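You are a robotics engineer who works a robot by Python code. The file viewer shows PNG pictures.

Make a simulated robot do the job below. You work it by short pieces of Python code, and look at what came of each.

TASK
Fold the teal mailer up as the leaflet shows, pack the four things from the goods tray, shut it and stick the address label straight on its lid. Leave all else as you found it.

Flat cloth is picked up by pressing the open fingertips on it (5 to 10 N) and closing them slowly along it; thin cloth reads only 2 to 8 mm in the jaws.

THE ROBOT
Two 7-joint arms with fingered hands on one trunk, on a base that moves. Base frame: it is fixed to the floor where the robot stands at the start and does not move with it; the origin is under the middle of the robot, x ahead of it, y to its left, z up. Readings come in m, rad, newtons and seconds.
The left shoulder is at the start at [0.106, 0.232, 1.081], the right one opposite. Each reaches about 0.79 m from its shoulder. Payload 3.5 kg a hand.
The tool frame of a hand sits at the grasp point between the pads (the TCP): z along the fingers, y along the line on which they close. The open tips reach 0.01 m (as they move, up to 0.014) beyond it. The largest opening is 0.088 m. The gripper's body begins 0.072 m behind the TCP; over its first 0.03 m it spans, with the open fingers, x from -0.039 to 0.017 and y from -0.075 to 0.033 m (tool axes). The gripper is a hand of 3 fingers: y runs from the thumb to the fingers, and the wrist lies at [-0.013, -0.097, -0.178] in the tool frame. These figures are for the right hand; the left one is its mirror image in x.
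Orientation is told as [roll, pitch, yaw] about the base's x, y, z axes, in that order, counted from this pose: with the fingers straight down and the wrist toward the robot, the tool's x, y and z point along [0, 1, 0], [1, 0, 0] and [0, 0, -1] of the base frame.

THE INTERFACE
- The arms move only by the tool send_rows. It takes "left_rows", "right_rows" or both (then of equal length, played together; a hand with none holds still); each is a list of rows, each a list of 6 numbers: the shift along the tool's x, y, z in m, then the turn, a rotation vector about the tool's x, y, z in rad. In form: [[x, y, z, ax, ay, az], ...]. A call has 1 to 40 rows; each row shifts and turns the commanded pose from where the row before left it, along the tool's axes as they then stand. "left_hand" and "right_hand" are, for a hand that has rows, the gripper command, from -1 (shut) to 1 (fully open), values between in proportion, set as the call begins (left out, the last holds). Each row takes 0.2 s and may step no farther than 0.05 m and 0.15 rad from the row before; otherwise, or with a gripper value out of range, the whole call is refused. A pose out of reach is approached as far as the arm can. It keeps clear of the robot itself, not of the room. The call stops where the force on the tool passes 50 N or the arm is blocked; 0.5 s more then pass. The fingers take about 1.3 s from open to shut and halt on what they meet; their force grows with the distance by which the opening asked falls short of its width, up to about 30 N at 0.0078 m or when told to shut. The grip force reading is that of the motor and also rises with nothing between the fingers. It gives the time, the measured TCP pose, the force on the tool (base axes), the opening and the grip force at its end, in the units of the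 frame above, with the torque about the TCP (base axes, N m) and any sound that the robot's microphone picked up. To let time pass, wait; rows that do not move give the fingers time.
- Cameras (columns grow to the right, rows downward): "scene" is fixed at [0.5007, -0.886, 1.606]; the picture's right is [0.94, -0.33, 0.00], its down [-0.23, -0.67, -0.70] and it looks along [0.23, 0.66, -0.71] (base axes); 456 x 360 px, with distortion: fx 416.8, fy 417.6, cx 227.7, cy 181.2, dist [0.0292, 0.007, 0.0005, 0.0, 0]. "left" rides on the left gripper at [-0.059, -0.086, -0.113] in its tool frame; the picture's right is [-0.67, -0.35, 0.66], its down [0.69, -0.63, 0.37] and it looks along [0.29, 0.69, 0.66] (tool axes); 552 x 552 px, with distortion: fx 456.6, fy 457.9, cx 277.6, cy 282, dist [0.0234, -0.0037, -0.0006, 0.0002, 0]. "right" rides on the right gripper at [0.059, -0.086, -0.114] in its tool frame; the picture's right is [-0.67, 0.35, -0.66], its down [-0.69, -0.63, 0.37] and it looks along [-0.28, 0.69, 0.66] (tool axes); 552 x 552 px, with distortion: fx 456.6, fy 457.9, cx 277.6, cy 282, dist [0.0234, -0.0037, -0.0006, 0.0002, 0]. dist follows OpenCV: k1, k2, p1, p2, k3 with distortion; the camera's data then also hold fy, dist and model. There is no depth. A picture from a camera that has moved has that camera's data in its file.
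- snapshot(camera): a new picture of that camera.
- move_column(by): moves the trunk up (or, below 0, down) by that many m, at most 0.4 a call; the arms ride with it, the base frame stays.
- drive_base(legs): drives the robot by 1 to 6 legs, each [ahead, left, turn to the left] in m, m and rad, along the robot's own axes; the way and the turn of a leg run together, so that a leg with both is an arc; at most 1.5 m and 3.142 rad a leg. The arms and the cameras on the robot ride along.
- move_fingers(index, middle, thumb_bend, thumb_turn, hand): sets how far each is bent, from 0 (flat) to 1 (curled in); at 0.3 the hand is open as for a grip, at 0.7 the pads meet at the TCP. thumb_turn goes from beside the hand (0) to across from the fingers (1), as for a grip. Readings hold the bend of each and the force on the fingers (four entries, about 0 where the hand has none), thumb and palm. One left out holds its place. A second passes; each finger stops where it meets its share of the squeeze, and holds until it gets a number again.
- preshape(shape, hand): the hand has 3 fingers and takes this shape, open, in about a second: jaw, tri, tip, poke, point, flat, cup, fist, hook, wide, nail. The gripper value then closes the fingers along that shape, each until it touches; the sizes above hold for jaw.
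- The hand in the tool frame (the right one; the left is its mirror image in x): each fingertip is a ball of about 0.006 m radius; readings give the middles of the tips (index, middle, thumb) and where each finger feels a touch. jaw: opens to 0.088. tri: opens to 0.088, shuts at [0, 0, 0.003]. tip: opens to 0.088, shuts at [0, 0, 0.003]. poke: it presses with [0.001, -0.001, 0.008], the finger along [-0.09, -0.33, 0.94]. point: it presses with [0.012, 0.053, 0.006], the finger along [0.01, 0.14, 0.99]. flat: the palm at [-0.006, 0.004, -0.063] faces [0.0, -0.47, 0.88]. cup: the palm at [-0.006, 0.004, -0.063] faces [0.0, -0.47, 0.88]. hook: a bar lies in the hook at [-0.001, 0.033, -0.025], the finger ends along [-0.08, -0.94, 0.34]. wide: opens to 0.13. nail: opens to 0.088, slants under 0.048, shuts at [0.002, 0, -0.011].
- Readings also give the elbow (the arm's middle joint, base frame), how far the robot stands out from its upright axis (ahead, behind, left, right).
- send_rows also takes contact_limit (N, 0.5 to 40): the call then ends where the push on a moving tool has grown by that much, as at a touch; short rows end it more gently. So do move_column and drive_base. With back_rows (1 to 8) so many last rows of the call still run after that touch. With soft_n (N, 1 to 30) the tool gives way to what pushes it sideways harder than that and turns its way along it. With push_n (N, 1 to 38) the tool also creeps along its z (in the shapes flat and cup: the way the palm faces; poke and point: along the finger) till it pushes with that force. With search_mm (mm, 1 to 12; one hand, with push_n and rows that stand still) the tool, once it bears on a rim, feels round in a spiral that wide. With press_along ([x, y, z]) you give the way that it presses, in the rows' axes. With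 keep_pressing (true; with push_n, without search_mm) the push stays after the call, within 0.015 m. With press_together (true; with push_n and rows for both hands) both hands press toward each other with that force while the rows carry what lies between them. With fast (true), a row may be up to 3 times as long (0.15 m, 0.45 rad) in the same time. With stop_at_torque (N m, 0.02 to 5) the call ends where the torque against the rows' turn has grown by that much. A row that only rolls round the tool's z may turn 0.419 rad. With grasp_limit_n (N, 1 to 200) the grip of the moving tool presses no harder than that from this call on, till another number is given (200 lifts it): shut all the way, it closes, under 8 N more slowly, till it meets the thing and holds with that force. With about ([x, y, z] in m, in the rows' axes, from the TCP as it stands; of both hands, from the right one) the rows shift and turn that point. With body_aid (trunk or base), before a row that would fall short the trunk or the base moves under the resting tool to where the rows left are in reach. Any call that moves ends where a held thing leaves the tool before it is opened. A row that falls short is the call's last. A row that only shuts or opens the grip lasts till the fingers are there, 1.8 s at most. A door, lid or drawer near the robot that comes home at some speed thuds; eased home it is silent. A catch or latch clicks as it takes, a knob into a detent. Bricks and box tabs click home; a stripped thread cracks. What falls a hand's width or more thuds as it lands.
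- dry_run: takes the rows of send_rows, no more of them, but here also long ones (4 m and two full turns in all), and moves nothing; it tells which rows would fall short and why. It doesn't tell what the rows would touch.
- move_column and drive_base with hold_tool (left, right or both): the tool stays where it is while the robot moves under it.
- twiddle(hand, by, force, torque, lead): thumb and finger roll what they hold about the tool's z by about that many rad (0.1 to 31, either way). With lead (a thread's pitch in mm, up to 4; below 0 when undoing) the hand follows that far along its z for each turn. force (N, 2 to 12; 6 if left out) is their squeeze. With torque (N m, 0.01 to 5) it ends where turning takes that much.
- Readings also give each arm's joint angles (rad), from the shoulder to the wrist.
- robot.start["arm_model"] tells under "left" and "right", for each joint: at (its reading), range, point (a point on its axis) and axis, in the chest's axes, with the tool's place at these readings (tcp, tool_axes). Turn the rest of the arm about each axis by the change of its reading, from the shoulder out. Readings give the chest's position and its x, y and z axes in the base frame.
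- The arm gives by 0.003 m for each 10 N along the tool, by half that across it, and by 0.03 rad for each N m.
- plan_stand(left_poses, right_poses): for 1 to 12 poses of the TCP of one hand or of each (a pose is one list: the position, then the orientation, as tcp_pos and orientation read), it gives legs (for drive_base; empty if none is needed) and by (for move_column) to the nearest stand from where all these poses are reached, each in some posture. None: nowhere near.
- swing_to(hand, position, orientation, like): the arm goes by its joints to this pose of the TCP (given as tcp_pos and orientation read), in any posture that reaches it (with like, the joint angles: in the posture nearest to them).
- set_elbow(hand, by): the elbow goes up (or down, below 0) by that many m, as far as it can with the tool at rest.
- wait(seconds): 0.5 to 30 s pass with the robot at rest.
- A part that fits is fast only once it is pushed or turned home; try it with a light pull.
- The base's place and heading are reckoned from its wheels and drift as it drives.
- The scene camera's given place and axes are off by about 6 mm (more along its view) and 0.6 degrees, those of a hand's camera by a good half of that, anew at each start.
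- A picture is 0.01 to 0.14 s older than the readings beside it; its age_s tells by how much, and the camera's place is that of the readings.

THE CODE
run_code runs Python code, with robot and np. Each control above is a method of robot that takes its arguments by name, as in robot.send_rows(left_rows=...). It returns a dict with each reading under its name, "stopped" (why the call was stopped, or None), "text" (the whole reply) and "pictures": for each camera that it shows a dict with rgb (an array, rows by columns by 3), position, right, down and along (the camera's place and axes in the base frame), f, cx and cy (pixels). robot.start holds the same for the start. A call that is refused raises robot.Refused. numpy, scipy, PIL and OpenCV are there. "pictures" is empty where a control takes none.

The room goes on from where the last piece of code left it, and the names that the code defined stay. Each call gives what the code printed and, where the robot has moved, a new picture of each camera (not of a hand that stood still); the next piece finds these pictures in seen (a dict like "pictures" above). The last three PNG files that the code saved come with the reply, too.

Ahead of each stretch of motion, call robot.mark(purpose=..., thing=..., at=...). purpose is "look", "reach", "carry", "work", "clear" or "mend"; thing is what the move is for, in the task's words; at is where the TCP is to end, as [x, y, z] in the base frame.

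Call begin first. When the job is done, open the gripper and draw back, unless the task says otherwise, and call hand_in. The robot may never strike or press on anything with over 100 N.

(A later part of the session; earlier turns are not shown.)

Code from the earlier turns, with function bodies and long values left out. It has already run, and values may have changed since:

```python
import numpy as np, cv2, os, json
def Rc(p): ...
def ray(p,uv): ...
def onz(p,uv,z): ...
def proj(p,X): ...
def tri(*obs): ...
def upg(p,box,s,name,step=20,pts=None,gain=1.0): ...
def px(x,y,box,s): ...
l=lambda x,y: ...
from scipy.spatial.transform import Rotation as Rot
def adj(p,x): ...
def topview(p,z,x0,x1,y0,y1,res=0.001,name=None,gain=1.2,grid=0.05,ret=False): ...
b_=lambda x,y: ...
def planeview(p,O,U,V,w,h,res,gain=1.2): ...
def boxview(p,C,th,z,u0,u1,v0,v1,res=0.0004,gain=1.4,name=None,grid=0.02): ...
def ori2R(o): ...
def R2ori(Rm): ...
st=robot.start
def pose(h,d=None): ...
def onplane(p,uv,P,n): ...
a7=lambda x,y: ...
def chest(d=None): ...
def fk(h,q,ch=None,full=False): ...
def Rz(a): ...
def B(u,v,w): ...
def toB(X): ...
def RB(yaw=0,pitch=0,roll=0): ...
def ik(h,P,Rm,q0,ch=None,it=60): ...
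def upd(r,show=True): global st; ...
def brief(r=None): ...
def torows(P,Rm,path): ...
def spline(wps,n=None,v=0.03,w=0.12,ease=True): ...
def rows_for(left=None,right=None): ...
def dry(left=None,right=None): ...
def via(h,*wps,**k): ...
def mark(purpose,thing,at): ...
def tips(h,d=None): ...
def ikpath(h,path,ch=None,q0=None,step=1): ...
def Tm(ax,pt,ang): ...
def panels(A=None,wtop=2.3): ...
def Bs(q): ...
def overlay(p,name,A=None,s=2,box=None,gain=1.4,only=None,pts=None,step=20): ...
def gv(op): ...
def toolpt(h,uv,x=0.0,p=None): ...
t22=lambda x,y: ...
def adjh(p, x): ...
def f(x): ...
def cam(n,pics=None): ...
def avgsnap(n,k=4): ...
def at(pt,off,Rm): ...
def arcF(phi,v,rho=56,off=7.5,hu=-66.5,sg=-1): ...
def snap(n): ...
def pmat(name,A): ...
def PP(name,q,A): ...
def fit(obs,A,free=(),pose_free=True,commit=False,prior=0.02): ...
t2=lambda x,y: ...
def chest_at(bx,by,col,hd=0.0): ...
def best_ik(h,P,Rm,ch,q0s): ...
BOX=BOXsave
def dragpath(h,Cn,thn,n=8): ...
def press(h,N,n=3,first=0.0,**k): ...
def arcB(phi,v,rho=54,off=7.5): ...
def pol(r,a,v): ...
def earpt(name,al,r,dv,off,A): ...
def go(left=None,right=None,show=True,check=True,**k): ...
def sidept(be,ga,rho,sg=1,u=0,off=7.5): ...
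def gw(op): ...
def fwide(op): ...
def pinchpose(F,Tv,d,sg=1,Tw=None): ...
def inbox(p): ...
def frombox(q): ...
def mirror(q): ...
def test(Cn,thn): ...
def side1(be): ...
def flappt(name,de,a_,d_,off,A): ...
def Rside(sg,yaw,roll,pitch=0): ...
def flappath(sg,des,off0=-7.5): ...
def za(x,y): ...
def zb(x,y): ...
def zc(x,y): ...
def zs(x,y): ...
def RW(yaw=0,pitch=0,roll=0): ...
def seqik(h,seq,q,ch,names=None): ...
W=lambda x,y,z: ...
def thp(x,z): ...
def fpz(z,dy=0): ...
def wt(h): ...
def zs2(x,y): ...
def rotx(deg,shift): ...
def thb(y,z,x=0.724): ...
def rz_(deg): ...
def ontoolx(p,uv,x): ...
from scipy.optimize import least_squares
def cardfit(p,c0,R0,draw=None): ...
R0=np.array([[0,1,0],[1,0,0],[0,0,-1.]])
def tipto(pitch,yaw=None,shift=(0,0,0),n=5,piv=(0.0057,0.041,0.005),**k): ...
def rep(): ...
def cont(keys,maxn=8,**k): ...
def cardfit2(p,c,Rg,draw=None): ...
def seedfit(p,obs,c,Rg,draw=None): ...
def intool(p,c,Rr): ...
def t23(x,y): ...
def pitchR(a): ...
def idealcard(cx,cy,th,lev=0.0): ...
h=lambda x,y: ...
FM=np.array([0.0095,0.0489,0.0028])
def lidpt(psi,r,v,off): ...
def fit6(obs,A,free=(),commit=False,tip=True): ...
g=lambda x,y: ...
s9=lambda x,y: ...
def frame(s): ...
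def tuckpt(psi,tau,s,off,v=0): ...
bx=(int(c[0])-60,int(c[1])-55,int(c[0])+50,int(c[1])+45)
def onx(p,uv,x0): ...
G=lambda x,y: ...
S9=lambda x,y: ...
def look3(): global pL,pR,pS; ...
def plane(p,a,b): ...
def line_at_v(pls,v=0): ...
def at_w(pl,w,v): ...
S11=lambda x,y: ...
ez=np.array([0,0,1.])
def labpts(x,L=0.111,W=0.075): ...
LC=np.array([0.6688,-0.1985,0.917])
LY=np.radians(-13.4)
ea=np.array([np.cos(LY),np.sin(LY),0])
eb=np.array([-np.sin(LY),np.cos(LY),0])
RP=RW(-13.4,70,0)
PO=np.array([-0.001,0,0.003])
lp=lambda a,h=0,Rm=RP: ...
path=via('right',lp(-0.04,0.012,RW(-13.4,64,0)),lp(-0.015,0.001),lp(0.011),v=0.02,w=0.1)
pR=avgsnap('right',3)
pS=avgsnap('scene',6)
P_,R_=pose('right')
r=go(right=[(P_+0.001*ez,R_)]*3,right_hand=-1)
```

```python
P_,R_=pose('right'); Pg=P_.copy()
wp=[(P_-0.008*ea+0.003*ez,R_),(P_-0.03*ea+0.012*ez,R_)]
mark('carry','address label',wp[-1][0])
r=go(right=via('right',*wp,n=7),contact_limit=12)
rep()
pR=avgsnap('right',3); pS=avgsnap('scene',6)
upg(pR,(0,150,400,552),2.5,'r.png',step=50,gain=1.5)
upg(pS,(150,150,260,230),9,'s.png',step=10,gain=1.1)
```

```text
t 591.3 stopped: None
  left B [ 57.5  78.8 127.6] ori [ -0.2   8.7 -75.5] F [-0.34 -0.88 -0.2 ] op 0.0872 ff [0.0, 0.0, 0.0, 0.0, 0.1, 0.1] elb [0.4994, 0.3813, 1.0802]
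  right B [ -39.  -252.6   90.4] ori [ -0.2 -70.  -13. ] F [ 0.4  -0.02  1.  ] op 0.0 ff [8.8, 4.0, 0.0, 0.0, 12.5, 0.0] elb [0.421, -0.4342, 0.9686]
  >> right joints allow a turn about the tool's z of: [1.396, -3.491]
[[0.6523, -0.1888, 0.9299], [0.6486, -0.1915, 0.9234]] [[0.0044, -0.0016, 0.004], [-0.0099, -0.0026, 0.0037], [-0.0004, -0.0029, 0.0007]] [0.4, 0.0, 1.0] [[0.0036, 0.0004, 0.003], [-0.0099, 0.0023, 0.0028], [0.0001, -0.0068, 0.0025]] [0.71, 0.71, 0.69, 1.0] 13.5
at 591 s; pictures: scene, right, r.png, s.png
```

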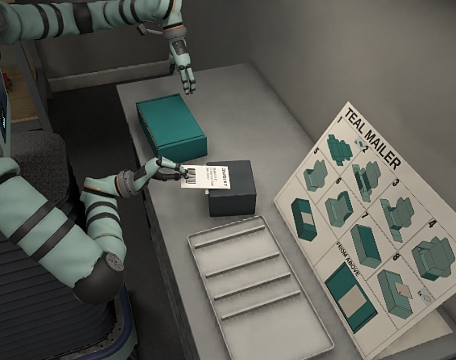

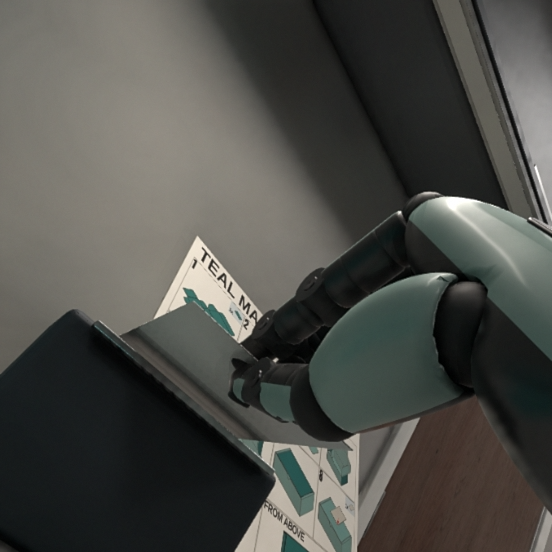

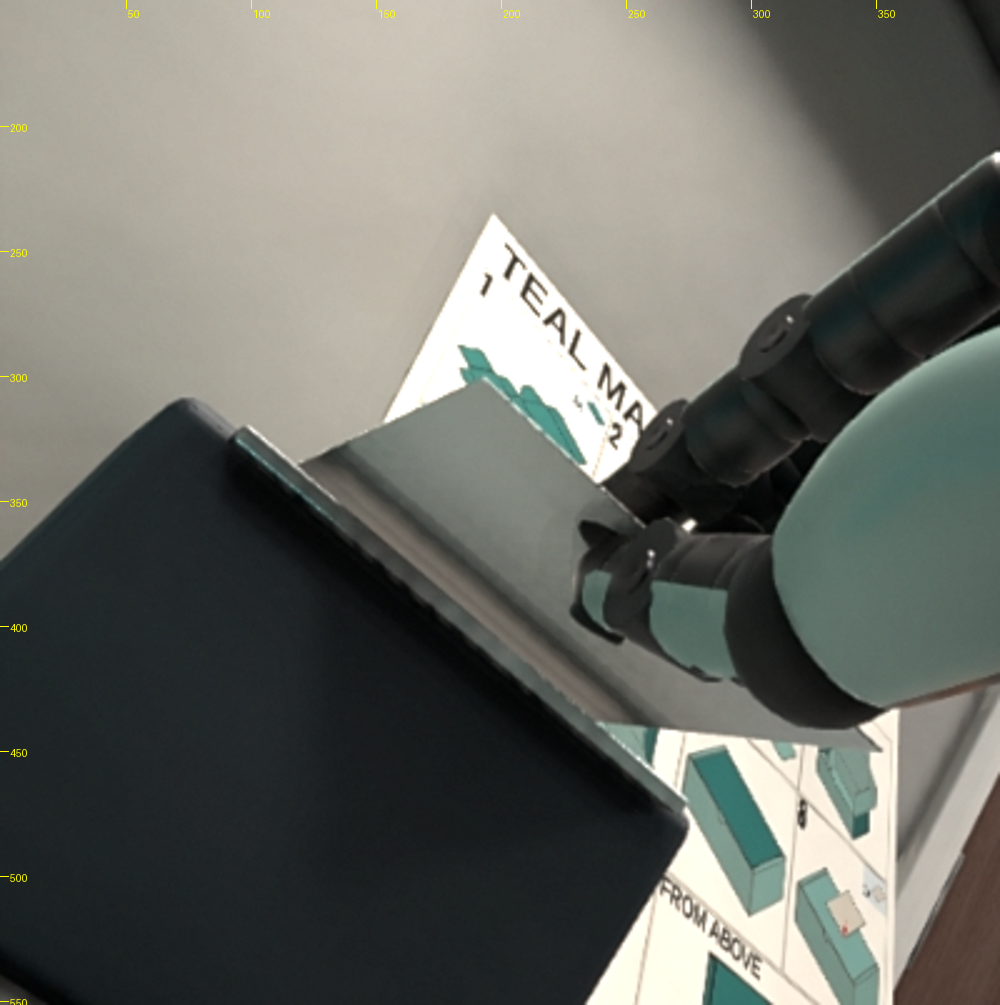

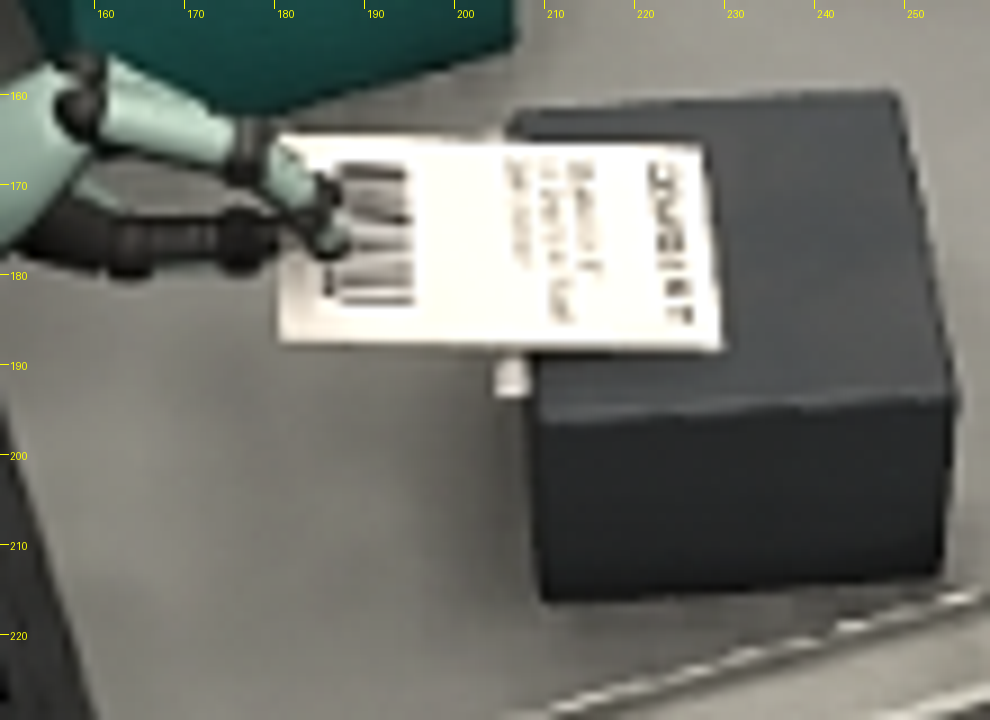

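```python
P_,R_=pose('right')
RH=RB(0,72,0)
wp=[(P_-0.012*ea+0.03*ez,R_),(P_-0.014*ea+0.025*eb+0.048*ez,RW(-11,71,0)),at((-52,-100,136),PO,RB(-3,72,0)),at((-50,-30,122),PO,RH)]
mark('carry','address label',wp[-1][0])
r=go(right=via('right',*wp,v=0.025))
rep()
pR=avgsnap('right',3); pS=avgsnap('scene',8); pL=avgsnap('left',3)
upg(pR,(0,0,552,552),1.8,'r.png',step=50,gain=1.5)
upg(pL,(0,0,552,552),1.8,'l.png',step=50,gain=1.1)
upg(pS,bx,9,'s.png',step=10,gain=1.1)
```

```text
t 594.7 stopped: None
  left B [ 56.5  80.9 127.9] ori [ -0.2   8.7 -75.5] F [ 0.18 -0.51  0.  ] op 0.0872 ff [0.1, 0.1, 0.1, 0.1, 0.0, 0.0] elb [0.5023, 0.3851, 1.0794]
  right B [-53.  -28.6 121.7] ori [ -0.5 -72.3   2.9] F [ 0.03  0.7  -0.3 ] op 0.0 ff [9.3, 4.4, 0.0, 0.1, 13.9, 0.0] elb [0.4828, -0.2699, 0.9533]
  >> right joints allow a turn about the tool's z of: [0.873, -2.443]
[[0.6258, 0.0359, 0.9604], [0.624, 0.0316, 0.9547]] [[0.0037, -0.0031, 0.0026], [-0.0103, -0.0027, 0.0031], [0.0001, -0.0029, 0.0012]] [0.0, 0.7, -0.3] [[0.0043, -0.0007, 0.0026], [-0.0099, 0.0023, 0.0028], [0.0001, -0.0068, 0.0025]] [0.71, 0.71, 0.69, 1.0] 14.0
at 595 s; pictures: scene, right, r.png, l.png, s.png
```

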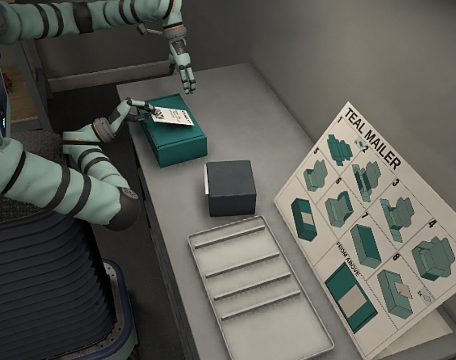

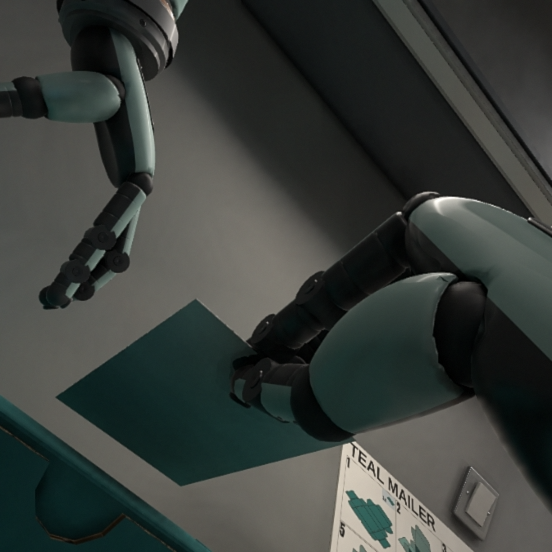

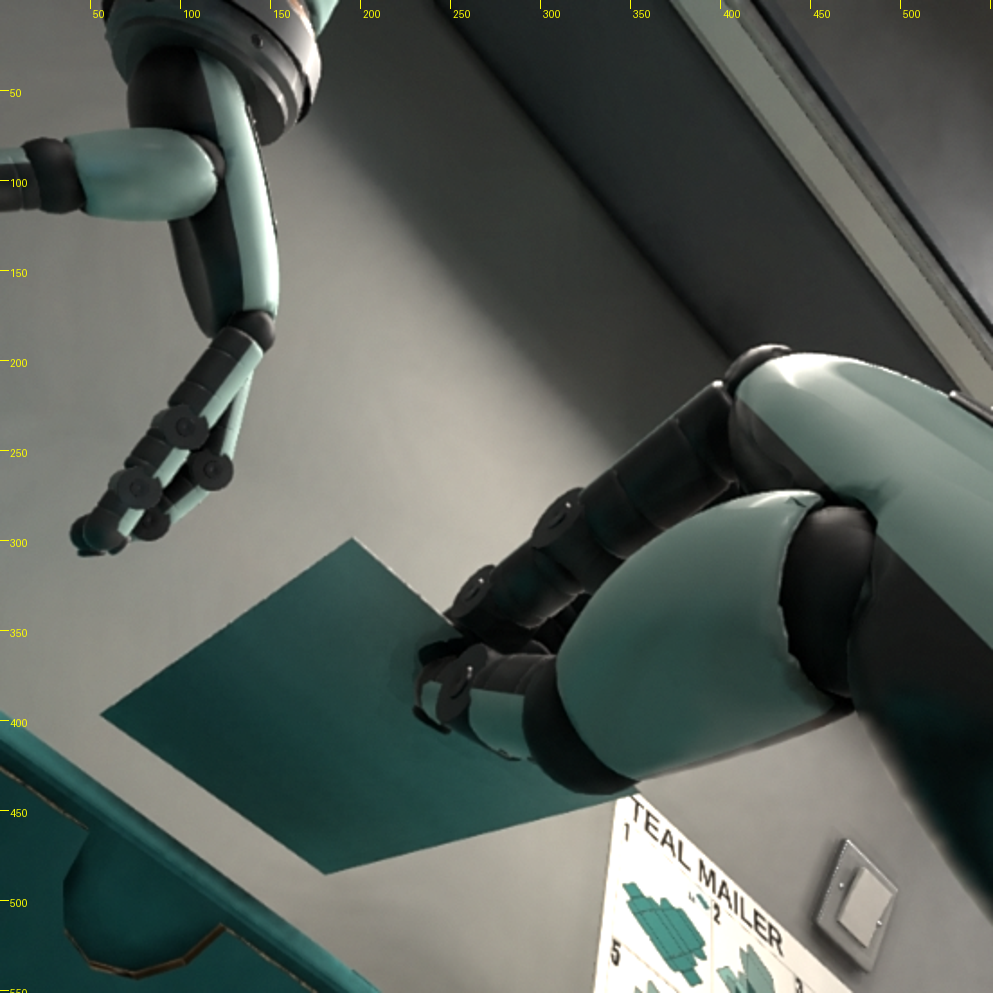

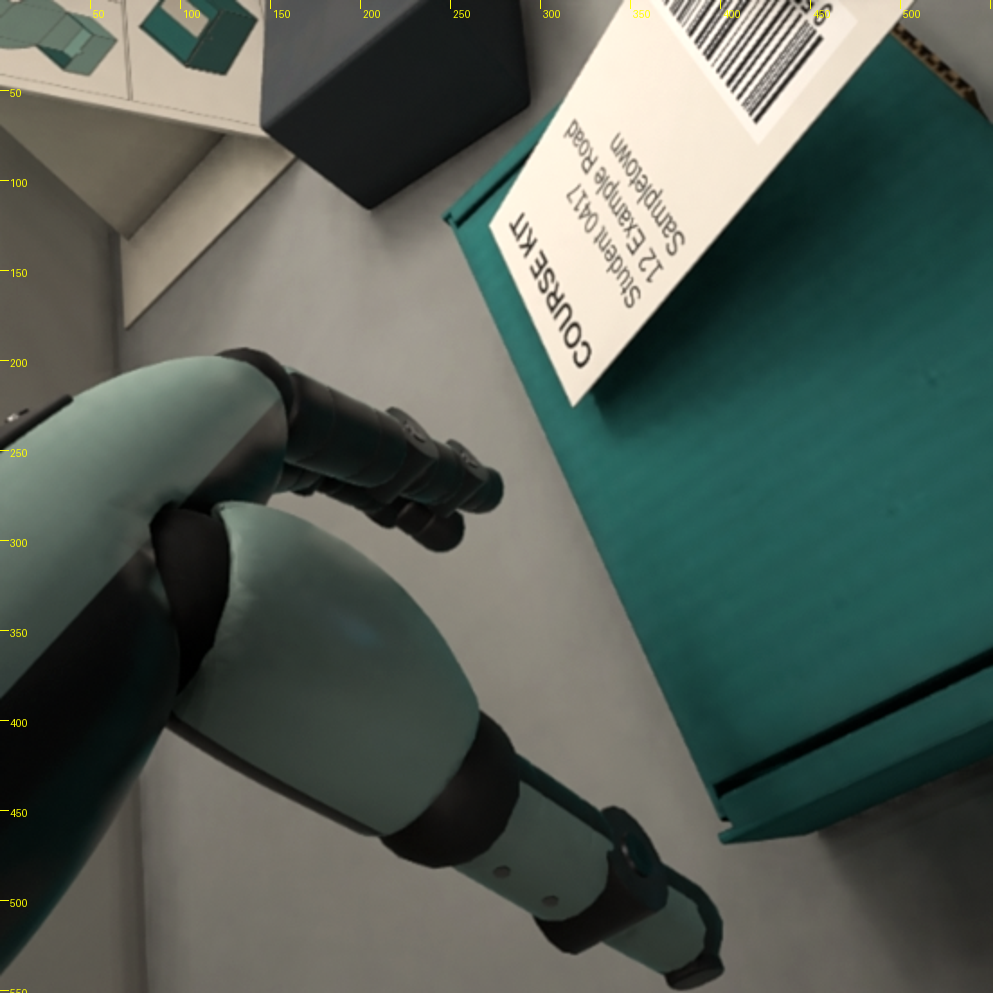

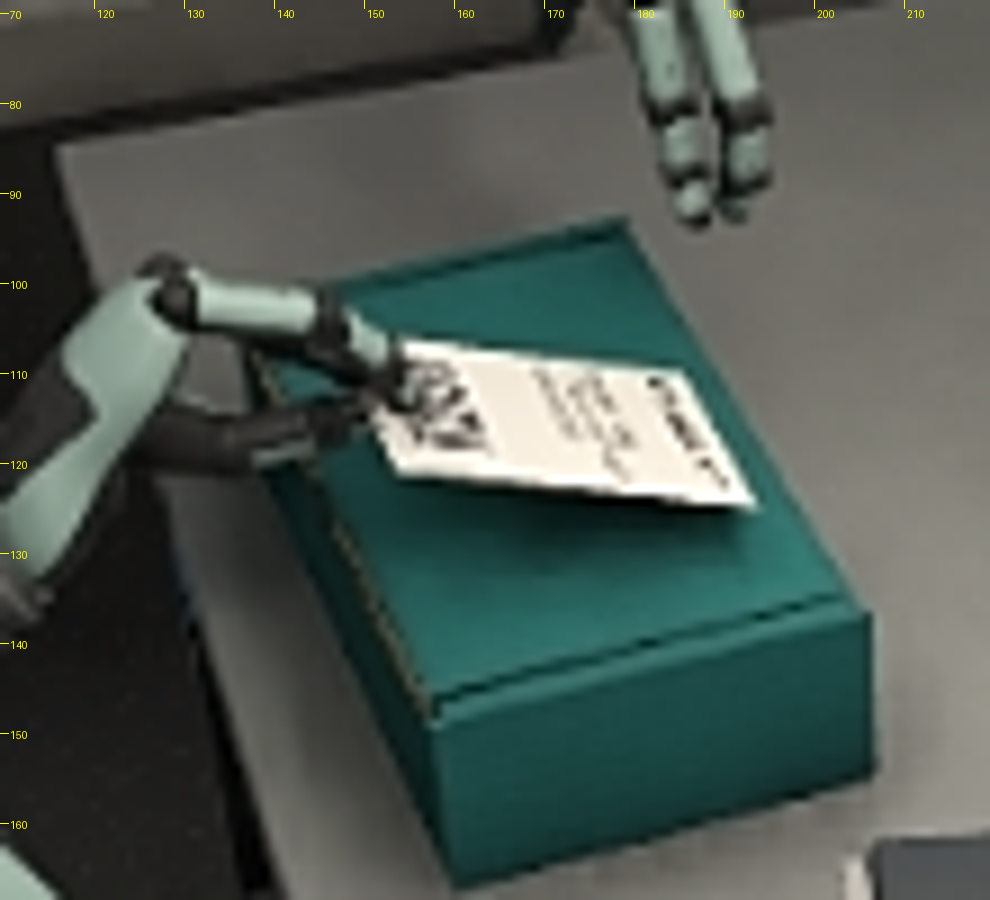

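```python
upg(pL,(220,0,552,280),3,'l.png',step=20,gain=1.1)
upg(pL,(340,300,552,512),4.6,'r.png',step=20,gain=1.6)
def lab_local(L,W): return dict(NL=(0,W/2,0),NR=(0,-W/2,0),FR=(L,-W/2,0),FL=(L,W/2,0))
def labR(x): return Rot.from_euler('ZYX',x[3:6],degrees=True).as_matrix()
def labB(x,k,L=111,W=75): return x[:3]+labR(x)@np.array(lab_local(L,W)[k])
def fitlab(ob,x0,size=False):
    def f(x):
        L,W=(x[6],x[7]) if size else (111,75); res=[]
        for p,k,uv,wg in ob:
            if isinstance(k,str): res+=list(wg*(proj(p,B(*labB(x,k,L,W)))-np.array(uv)))
            else:
                a0,a1=[B(*labB(x,q,L,W))-p['position'] for q in k]; n=np.cross(a0,a1); res.append(wg*n@ray(p,uv)/np.linalg.norm(n)*p['f'])
        return np.array(res)
    so=least_squares(f,np.r_[x0,111,75] if size else np.array(x0,float)); print(so.x.round(1),'res',so.fun.round(1))
    print({k:labB(so.x,k).round(1).tolist() for k in ('NL','NR','FR','FL')}); return so.x
oL=[(pL,'FR',G(490,226),1),(pL,'FL',G(574,405),1),(pL,('NR','FR'),G(611,2),1),(pL,('NL','FL'),G(890,38),1)]
oR=[(pR,'NL',G(353,538),1),(pR,'FL',G(101,714),1),(pR,'FR',G(326,874),1),(pR,('NR','FR'),G(625,796),1)]
oS=[(pS,'FL',S9(683,372),1),(pS,'FR',S9(758,512),1),(pS,'NR',S9(395,473),1),(pS,('NL','FL'),S9(405,340),1)]
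x0=[-60,-30,125,0,20,0]
xl=fitlab(oL,x0); xr=fitlab(oR,x0); xa=fitlab(oL+oR+oS,x0,size=True)
```

```text
[-39.7 -42.5 108.5 -11.   29.2 -14.5] res [ 0. -0.  0. -0. -0.  0.]
{'NL': [-37.3, -6.0, 100.3], 'NR': [-42.1, -79.1, 116.7], 'FR': [53.0, -97.5, 62.4], 'FL': [57.8, -24.5, 46.0]}
[-60.7 -33.4 124.4  -1.   21.7  -2.1] res [ 0.   0.1 -0.1 -0.3  0.2  0.2 -0.2]
{'NL': [-60.6, 4.1, 123.2], 'NR': [-60.9, -70.9, 125.7], 'FR': [42.3, -72.6, 84.7], 'FL': [42.5, 2.4, 82.2]}
[-62.3 -33.3 124.3  -1.2  20.8  -2.7 115.6  75.7] res [-1.7 -2.9  0.1 -0.1  3.  -2.  -0.2 -0.2 -2.   0.7 -0.7 -0.6  0.8  0.7 -1.2  0.9 -2.5  0.  -2.4  1.4]
{'NL': [-62.2, 4.2, 122.7], 'NR': [-62.5, -70.8, 126.0], 'FR': [41.2, -72.9, 86.5], 'FL': [41.5, 2.0, 83.2]}
at 595 s; pictures: l.png, r.png
```

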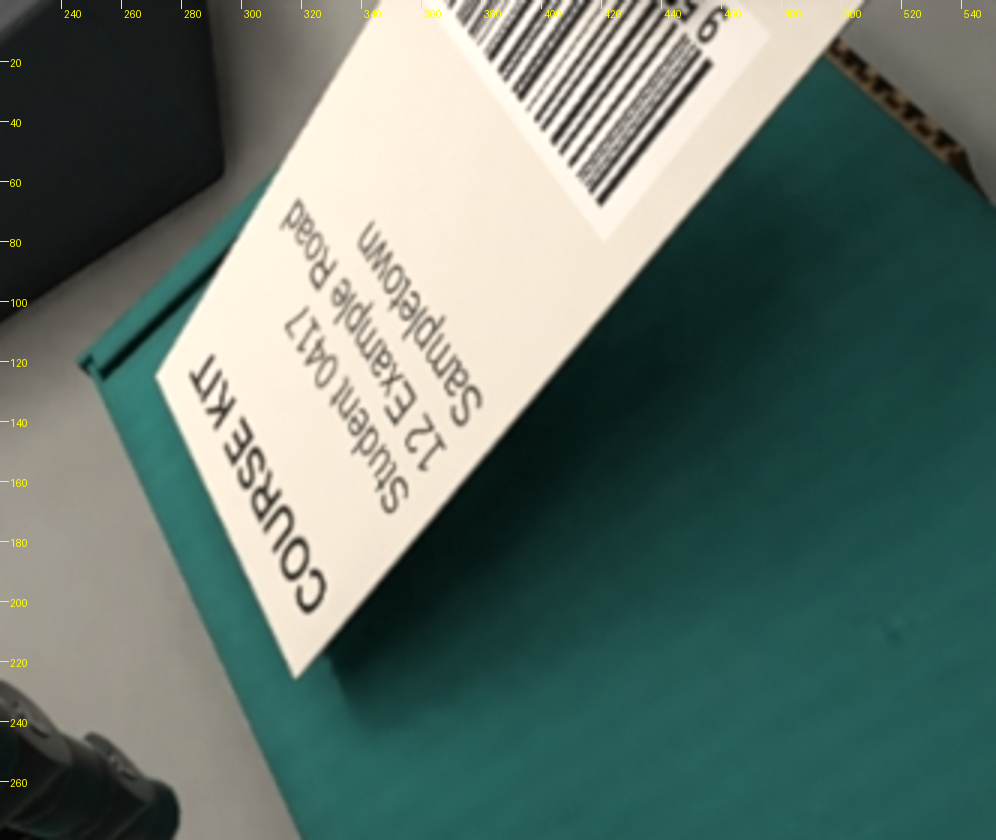

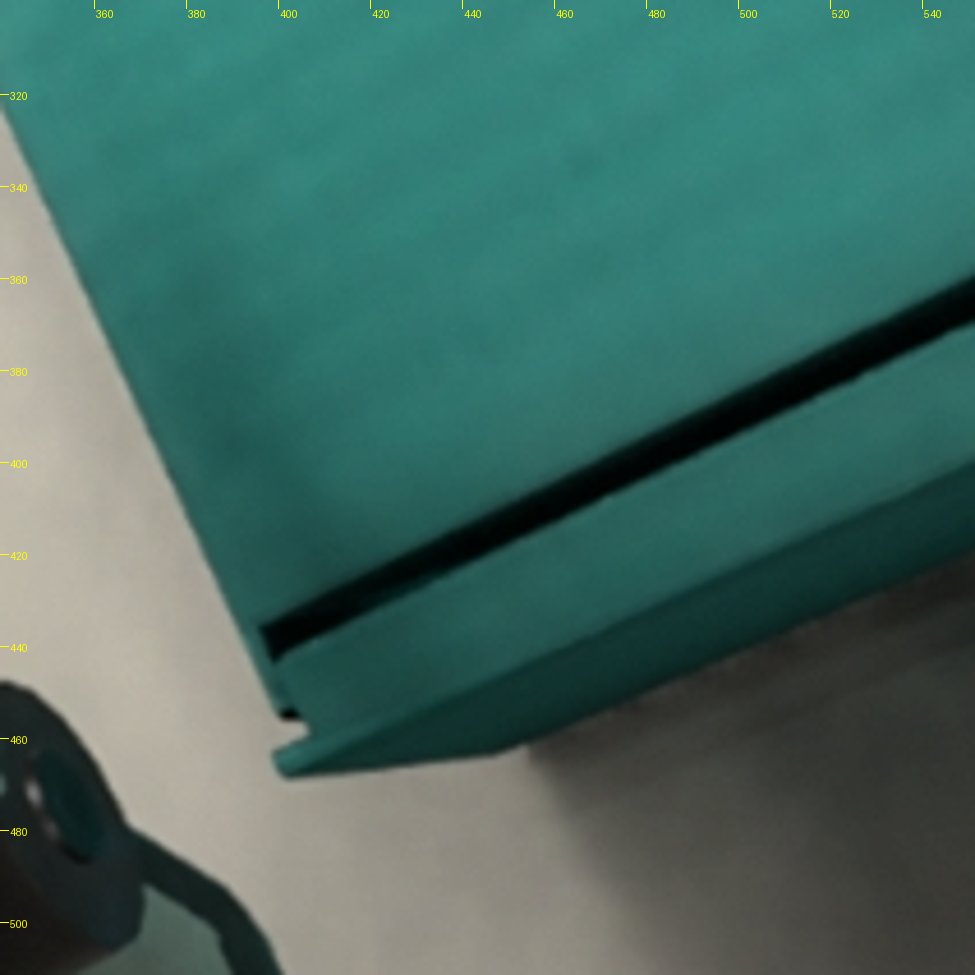

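```python
def onw(p,uv,w): return toB(onz(p,uv,B(0,0,w)[2]))
for w in (66,68):
    print(w,{k:onw(pL,uv,w).round(1).tolist()[:2] for k,uv in dict(BR=(251.5,126.5),BL=(393.8,436.5),L2=(551,358.5),back2=(340,321),R2=(295,88),F1=(494,18),F2=(545,63)).items()})
for w in (66,68):
    print('scene',{k:onw(pS,S9(*uv),w).round(1).tolist()[:2] for k,uv in dict(FRo=(432,727),BRo=(874,612),BLo=(627,215)).items()})
xa=fitlab(oL+oR+oS,x0,size=True)
print('left camera alone, far corners at the joint-fit height',onw(pL,G(490,226),85).round(1),onw(pL,G(574,405),81.7).round(1))
print(tips('right'),tips('left'))
```

```text
66 {'BR': [64.6, -105.4], 'BL': [59.8, 101.2], 'L2': [-6.2, 99.6], 'back2': [61.4, 44.6], 'R2': [28.3, -104.4], 'F1': [-67.2, -45.1], 'F2': [-68.1, -6.9]}
68 {'BR': [63.8, -102.8], 'BL': [59.1, 101.6], 'L2': [-6.2, 99.9], 'back2': [60.7, 45.5], 'R2': [27.9, -101.9], 'F1': [-66.6, -43.2], 'F2': [-67.5, -5.5]}
scene {'FRo': [-72.1, -120.4], 'BRo': [63.2, -117.3], 'BLo': [58.5, 110.9]}
scene {'FRo': [-72.5, -122.7], 'BRo': [62.4, -119.7], 'BLo': [57.7, 107.9]}
[-62.3 -33.3 124.3  -1.2  20.8  -2.7 115.6  75.7] res [-1.7 -2.9  0.1 -0.1  3.  -2.  -0.2 -0.2 -2.   0.7 -0.7 -0.6  0.8  0.7 -1.2  0.9 -2.5  0.  -2.4  1.4]
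{'NL': [-62.2, 4.2, 122.7], 'NR': [-62.5, -70.8, 126.0], 'FR': [41.2, -72.9, 86.5], 'FL': [41.5, 2.0, 83.2]}
left camera alone, far corners at the joint-fit height [ 45.3 -70.5  85. ] [45.9  2.4 81.7]
[[-50.7243 -24.314  120.2312]
 [-49.7247 -38.5139 123.0674]
 [-52.7038 -28.5156 114.4616]] [[ 61.3737  32.3427 117.8501]
 [ 75.6     34.6417 116.6978]
 [ 46.6254 130.2359 134.2909]]
at 595 s; pictures: none, as the robot has not moved
```

```python
P_,R_=pose('right')
Rl=Rz(BOX['th'])@Rot.from_euler('ZYX',[-1.1,21.2,-2.3],degrees=True).as_matrix()
Fc=B(45.5,-34.6,83.3)
FT=R_.T@(Fc-P_); RLT=R_.T@Rl
BOX['C']=B(-3,-2,0); BOX['th']+=np.radians(1.3)
def labpose(u,v,w,tilt,yaw=0,roll=0):
    Rm=Rz(BOX['th'])@Rot.from_euler('ZYX',[yaw,tilt,roll],degrees=True).as_matrix()@RLT.T
    return (B(u,v,w)-Rm@FT,Rm)
tg=labpose(57,-19.8,71.5,13)
print(toB(tg[0]),Rot.from_matrix(R0.T@tg[1]).as_euler('xyz',degrees=True))
RL2=Rside(1,78,0,-8)
lw=[at((50,5,112),FM,RL2),at((49,-20,92),FM,RL2)]
print(robot.dry_run(**rows_for(via('left',*lw,n=8),via('right',tg,labpose(57,-19.8,67,11),n=8)))['text'])
mark('carry','address label',tg[0])
r=go(right=via('right',tg,n=8),left=via('left',*lw,n=8))
rep(); print(tips('right'),tips('left'),st['right_elbow'])
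pR=avgsnap('right',3); pS=avgsnap('scene',8); pL=avgsnap('left',3)
upg(pR,(0,0,552,552),1.8,'r.png',step=50,gain=1.5)
upg(pL,(0,0,552,552),1.8,'l.png',step=50,gain=1.1)
upg(pS,bx,9,'s.png',step=10,gain=1.1)
```

```text
[-46.0484 -15.6949  95.6026] [-80.523    1.988   -4.2269]
every row is in reach
left fingertips at the last pose, as now bent (base frame): [[0.71, 0.04, 0.931], [0.723, 0.043, 0.931], [0.687, 0.135, 0.947]]
right fingertips at the last pose, as now bent (base frame): [[0.63, 0.046, 0.928], [0.631, 0.032, 0.929], [0.628, 0.042, 0.921]]
t 596.6 stopped: None
  left B [ 29.7  24.9 101. ] ori [  0.3   8.1 -73.5] F [-0.51 -0.16  0.4 ] op 0.0872 ff [0.0, 0.0, 0.0, 0.0, 0.0, 0.0] elb [0.5065, 0.3661, 1.0612]
  right B [-45.8 -16.6  95.8] ori [ 11.2 -80.   -6.8] F [ 0.01  0.1  -0.2 ] op 0.0 ff [9.7, 4.3, 0.0, 0.0, 14.0, 0.0] elb [0.4773, -0.2595, 0.9465]
  >> left joints allow a turn about the tool's z of: [1.396, -1.92] | right joints allow a turn about the tool's z of: [0.698, -2.269]
[[0.6307, 0.044, 0.9357], [0.6287, 0.0395, 0.9288]] [[0.0023, -0.0032, 0.003], [-0.0103, -0.0026, 0.0026], [-0.001, -0.0035, 0.002]] [0.0, 0.1, -0.2] [[0.0031, 0.0001, 0.0031], [-0.0105, 0.0016, 0.0028], [-0.0015, -0.0069, 0.0019]] [0.71, 0.71, 0.69, 1.0] 14.8
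[[-42.702  -13.4534  95.4747]
 [-42.7041 -27.0975  96.5424]
 [-45.0671 -17.8306  88.6302]] [[ 34.4438 -22.3564  91.5069]
 [ 49.3665 -21.2864  90.3637]
 [ 19.1605  74.1168 106.8898]] [0.4773, -0.2595, 0.9465]
at 597 s; pictures: scene, right, left, r.png, l.png, s.png
```

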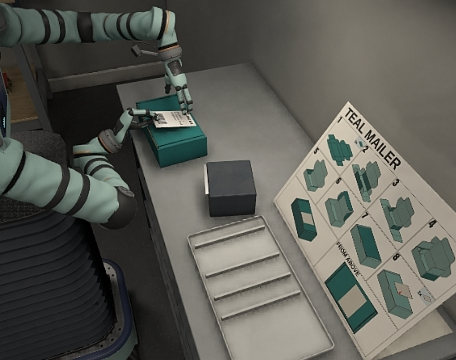

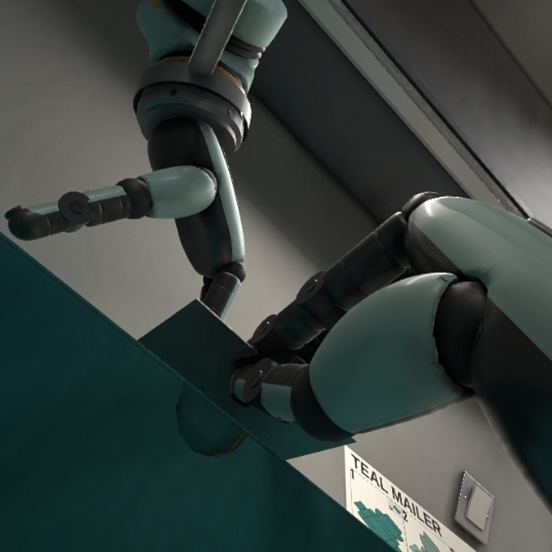

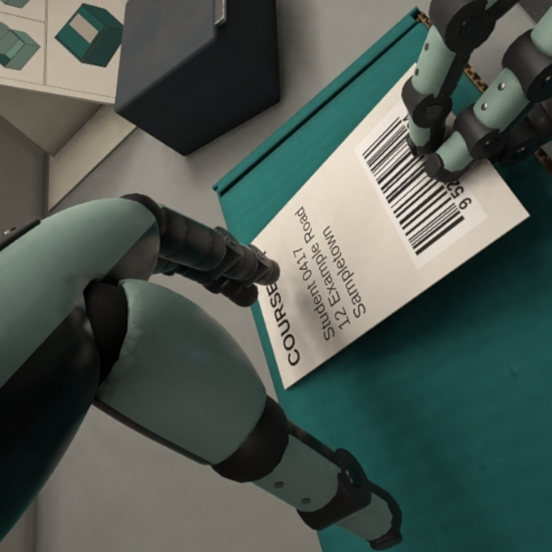

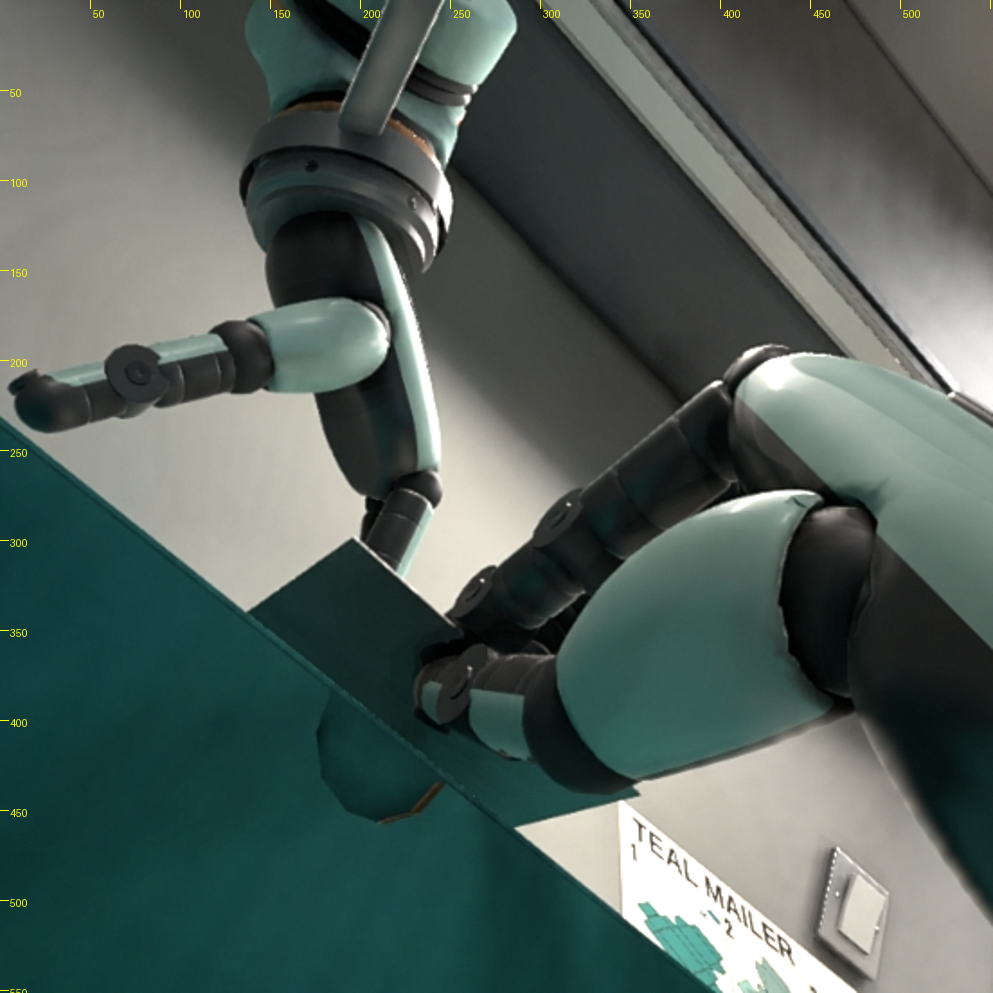

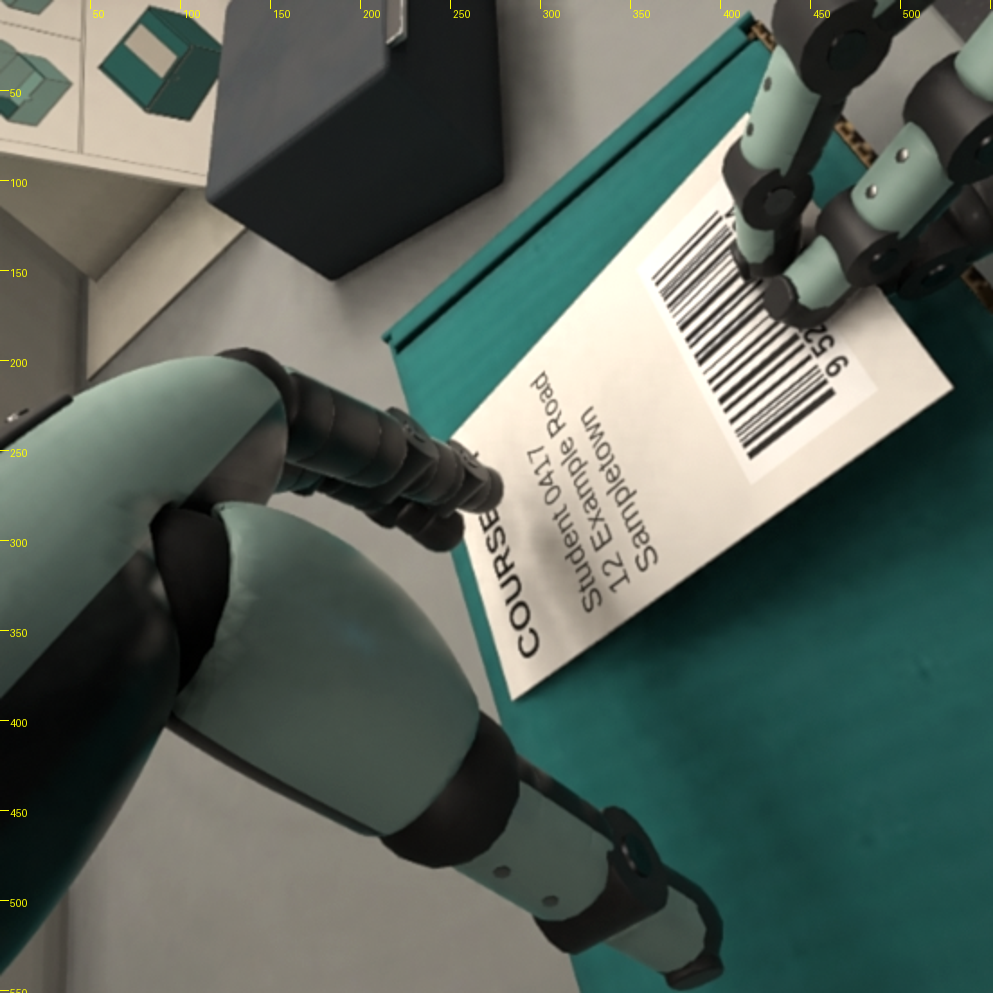

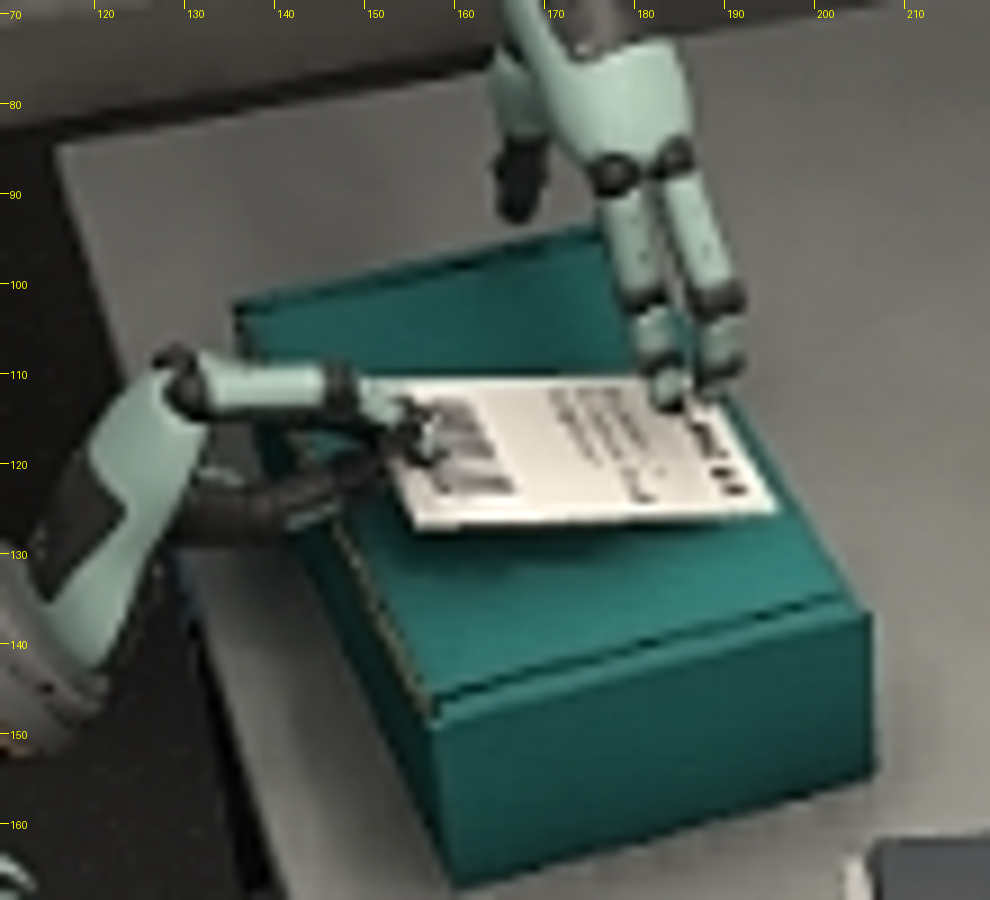

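```python
def labB(x,k,L=114.5,W=75.5): return x[:3]+labR(x)@np.array(lab_local(L,W)[k])
def fitlab(ob,x0,size=False):
    def f(x):
        L,W=(x[6],x[7]) if size else (114.5,75.5); res=[]
        for p,k,uv,wg in ob:
            if isinstance(k,str): res+=list(wg*(proj(p,B(*labB(x,k,L,W)))-np.array(uv)))
            else:
                a0,a1=[B(*labB(x,q,L,W))-p['position'] for q in k]; n=np.cross(a0,a1); res.append(wg*n@ray(p,uv)/np.linalg.norm(n)*p['f'])
        return np.array(res)
    so=least_squares(f,np.r_[x0,114.5,75.5] if size else np.array(x0,float)); print(so.x.round(1),'res',so.fun.round(1))
    print({k:labB(so.x,k,*so.x[6:]).round(1).tolist() for k in ('NL','NR','FR','FL')}); return so.x
oL=[(pL,'NL',G(954,388),1),(pL,'FL',G(513,701),1),(pL,'NR',G(749,112),1),(pL,('NR','FR'),G(451,438),1),(pL,('FL','FR'),G(463,546),1)]
oR=[(pR,'NL',G(353,538),1),(pR,'NR',G(641,795),1),(pR,('NL','FL'),G(247,611),1),(pR,('NR','FR'),G(513,828),1)]
oS=[(pS,'FR',S9(779,512),1),(pS,'NR',S9(417,531),1),(pS,('NL','FL'),S9(365,378),1),(pS,('NL','FL'),S9(640,376),1),(pS,('FL','FR'),S9(722,410),1)]
x0=[-55,-20,97,0,13,0]
xl=fitlab(oL,x0); xa=fitlab(oL+oR+oS,x0,size=True); xb=fitlab(oL+oR+oS,x0)
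for w in (66.5,):
    print(w,{k:onw(pL,G(*uv),w).round(1).tolist()[:2] for k,uv in dict(BR=(396,355),back2=(450,552),back3=(580,990),rimRb=(382,337),rimRf=(751,12),F1=(834,127),F2=(963,278),F0=(748,36)).items()})
```

```text
[-52.  -19.9  93.5  -0.7  13.1  -0.3] res [ 0.4  0.  -0.7  0.2 -0.5  0.2 -0.3 -1. ]
{'NL': [-51.6, 17.9, 93.4], 'NR': [-52.4, -57.6, 93.7], 'FR': [59.1, -58.9, 67.7], 'FL': [59.9, 16.6, 67.4]}
[-52.  -18.4  96.2  -0.7  13.5   0.6 113.   74.9] res [ 0.1 -1.1 -1.   0.4 -0.2 -1.1  0.2 -1.6 -1.5  0.1 -0.9  0.3  0.6  0.3  0.5 -2.   0.8 -2.7  1.4  1.6  1.1]
{'NL': [-51.5, 19.0, 96.5], 'NR': [-52.6, -55.9, 95.8], 'FR': [57.3, -57.2, 69.4], 'FL': [58.4, 17.7, 70.1]}
[-52.  -18.6  96.3  -0.8  14.1   0.4] res [ 0.2 -0.5 -1.3  1.8 -0.7 -2.3  0.6 -1.1 -2.  -0.3  0.2  0.5  0.6  1.5  0.9 -1.5  0.8 -2.7  1.4  1.4  1.3]
{'NL': [-51.4, 19.2, 96.5], 'NR': [-52.7, -56.3, 96.0], 'FR': [58.4, -57.9, 68.1], 'FL': [59.6, 17.6, 68.7]}
66.5 {'BR': [63.6, -102.3], 'back2': [65.2, -29.2], 'back3': [65.1, 76.4], 'rimRb': [66.7, -113.1], 'rimRf': [-68.8, -112.4], 'F1': [-66.3, -64.6], 'F2': [-66.2, -13.6], 'F0': [-64.9, -106.4]}
at 597 s; pictures: none, as the robot has not moved
```

```python
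P_,R_=pose('right')
Rl=Rz(BOX['th'])@Rot.from_euler('ZYX',[-0.7,13.5,0.3],degrees=True).as_matrix()
FT=R_.T@(B(58.2,-20.0,69.3)-P_); RLT=R_.T@Rl
tg=labpose(56.3,-19.8,67.5,10.5)
lw=[at((48,-20,79.5),FM,RL2)]
mark('carry','address label',tg[0])
r=go(right=via('right',tg,n=4),left=via('left',*lw,n=4))
print(tips('right'),tips('left'))
mark('work','address label',pose('left')[0]-0.004*ez)
r=press('left',4,n=4,first=0.002)
print(tips('right'),tips('left'),st.get('left_touch')); rep()
pR=avgsnap('right',3); pS=avgsnap('scene',8); pL=avgsnap('left',3)
upg(pR,(0,0,552,552),1.8,'r.png',step=50,gain=1.5)
upg(pL,(0,0,552,552),1.8,'l.png',step=50,gain=1.1)
upg(pS,bx,9,'s.png',step=10,gain=1.1)
```

```text
t 597.9 stopped: None
  left B [30.3 24.2 88. ] ori [  0.1   8.  -74. ] F [0.01 0.1  0.2 ] op 0.0872 ff [0.1, 0.1, 0.0, 0.1, 0.0, 0.0] elb [0.5011, 0.3655, 1.0535]
  right B [-50.1 -17.3  89.4] ori [ 14.9 -83.1  -9.5] F [0.01 0.2  0.3 ] op 0.0 ff [9.3, 5.7, 0.0, 0.0, 15.5, 0.0] elb [0.4747, -0.2617, 0.9417]
  >> left joints allow a turn about the tool's z of: [1.396, -1.92] | right joints allow a turn about the tool's z of: [0.698, -2.269]
[[-47.2964  -9.673   88.4781]
 [-46.5997 -27.5394  90.7112]
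 [-49.2778 -17.1468  82.858 ]] [[ 34.7153 -23.0651  78.6229]
 [ 49.6416 -22.1094  77.4254]
 [ 20.2029  73.5616  93.7879]]
t 599.2 stopped: None
  left B [30.1 25.3 85.7] ori [  0.2   7.6 -74.1] F [-0.79  0.16  5.3 ] op 0.0873 ff [0.2, 4.4, 0.0, 0.1, 0.0, 0.1] elb [0.5009, 0.3629, 1.052]
  right B [-50.3 -17.4  89.4] ori [ 15.2 -83.1  -9.9] F [ 0.48 -0.33  0.  ] op 0.0 ff [10.6, 3.9, 0.0, 0.1, 15.6, 0.0] elb [0.4747, -0.2617, 0.9417]
  >> left joints allow a turn about the tool's z of: [1.396, -1.92]
[[-47.495   -9.7609  88.4829]
 [-47.7981 -27.3304  90.1239]
 [-49.4834 -17.2294  82.8582]] [[ 34.4225 -22.0233  76.6841]
 [ 49.0575 -20.1751  75.7782]
 [ 20.0755  74.7447  91.0855]] [None, [0.0052, 0.0513, 0.0094], None]
[[0.6257, 0.0474, 0.9287], [0.6242, 0.0398, 0.9231]] [[0.0081, -0.003, 0.0028], [-0.0098, -0.0029, 0.0016], [0.0013, -0.0028, 0.002]] [0.5, -0.3, 0.0] [[0.0075, -0.0008, 0.0031], [-0.01, 0.0013, 0.0022], [-0.0001, -0.0064, 0.0016]] [0.7, 0.71, 0.69, 1.0] 14.2
at 599 s; pictures: scene, right, left, r.png, l.png, s.png
```

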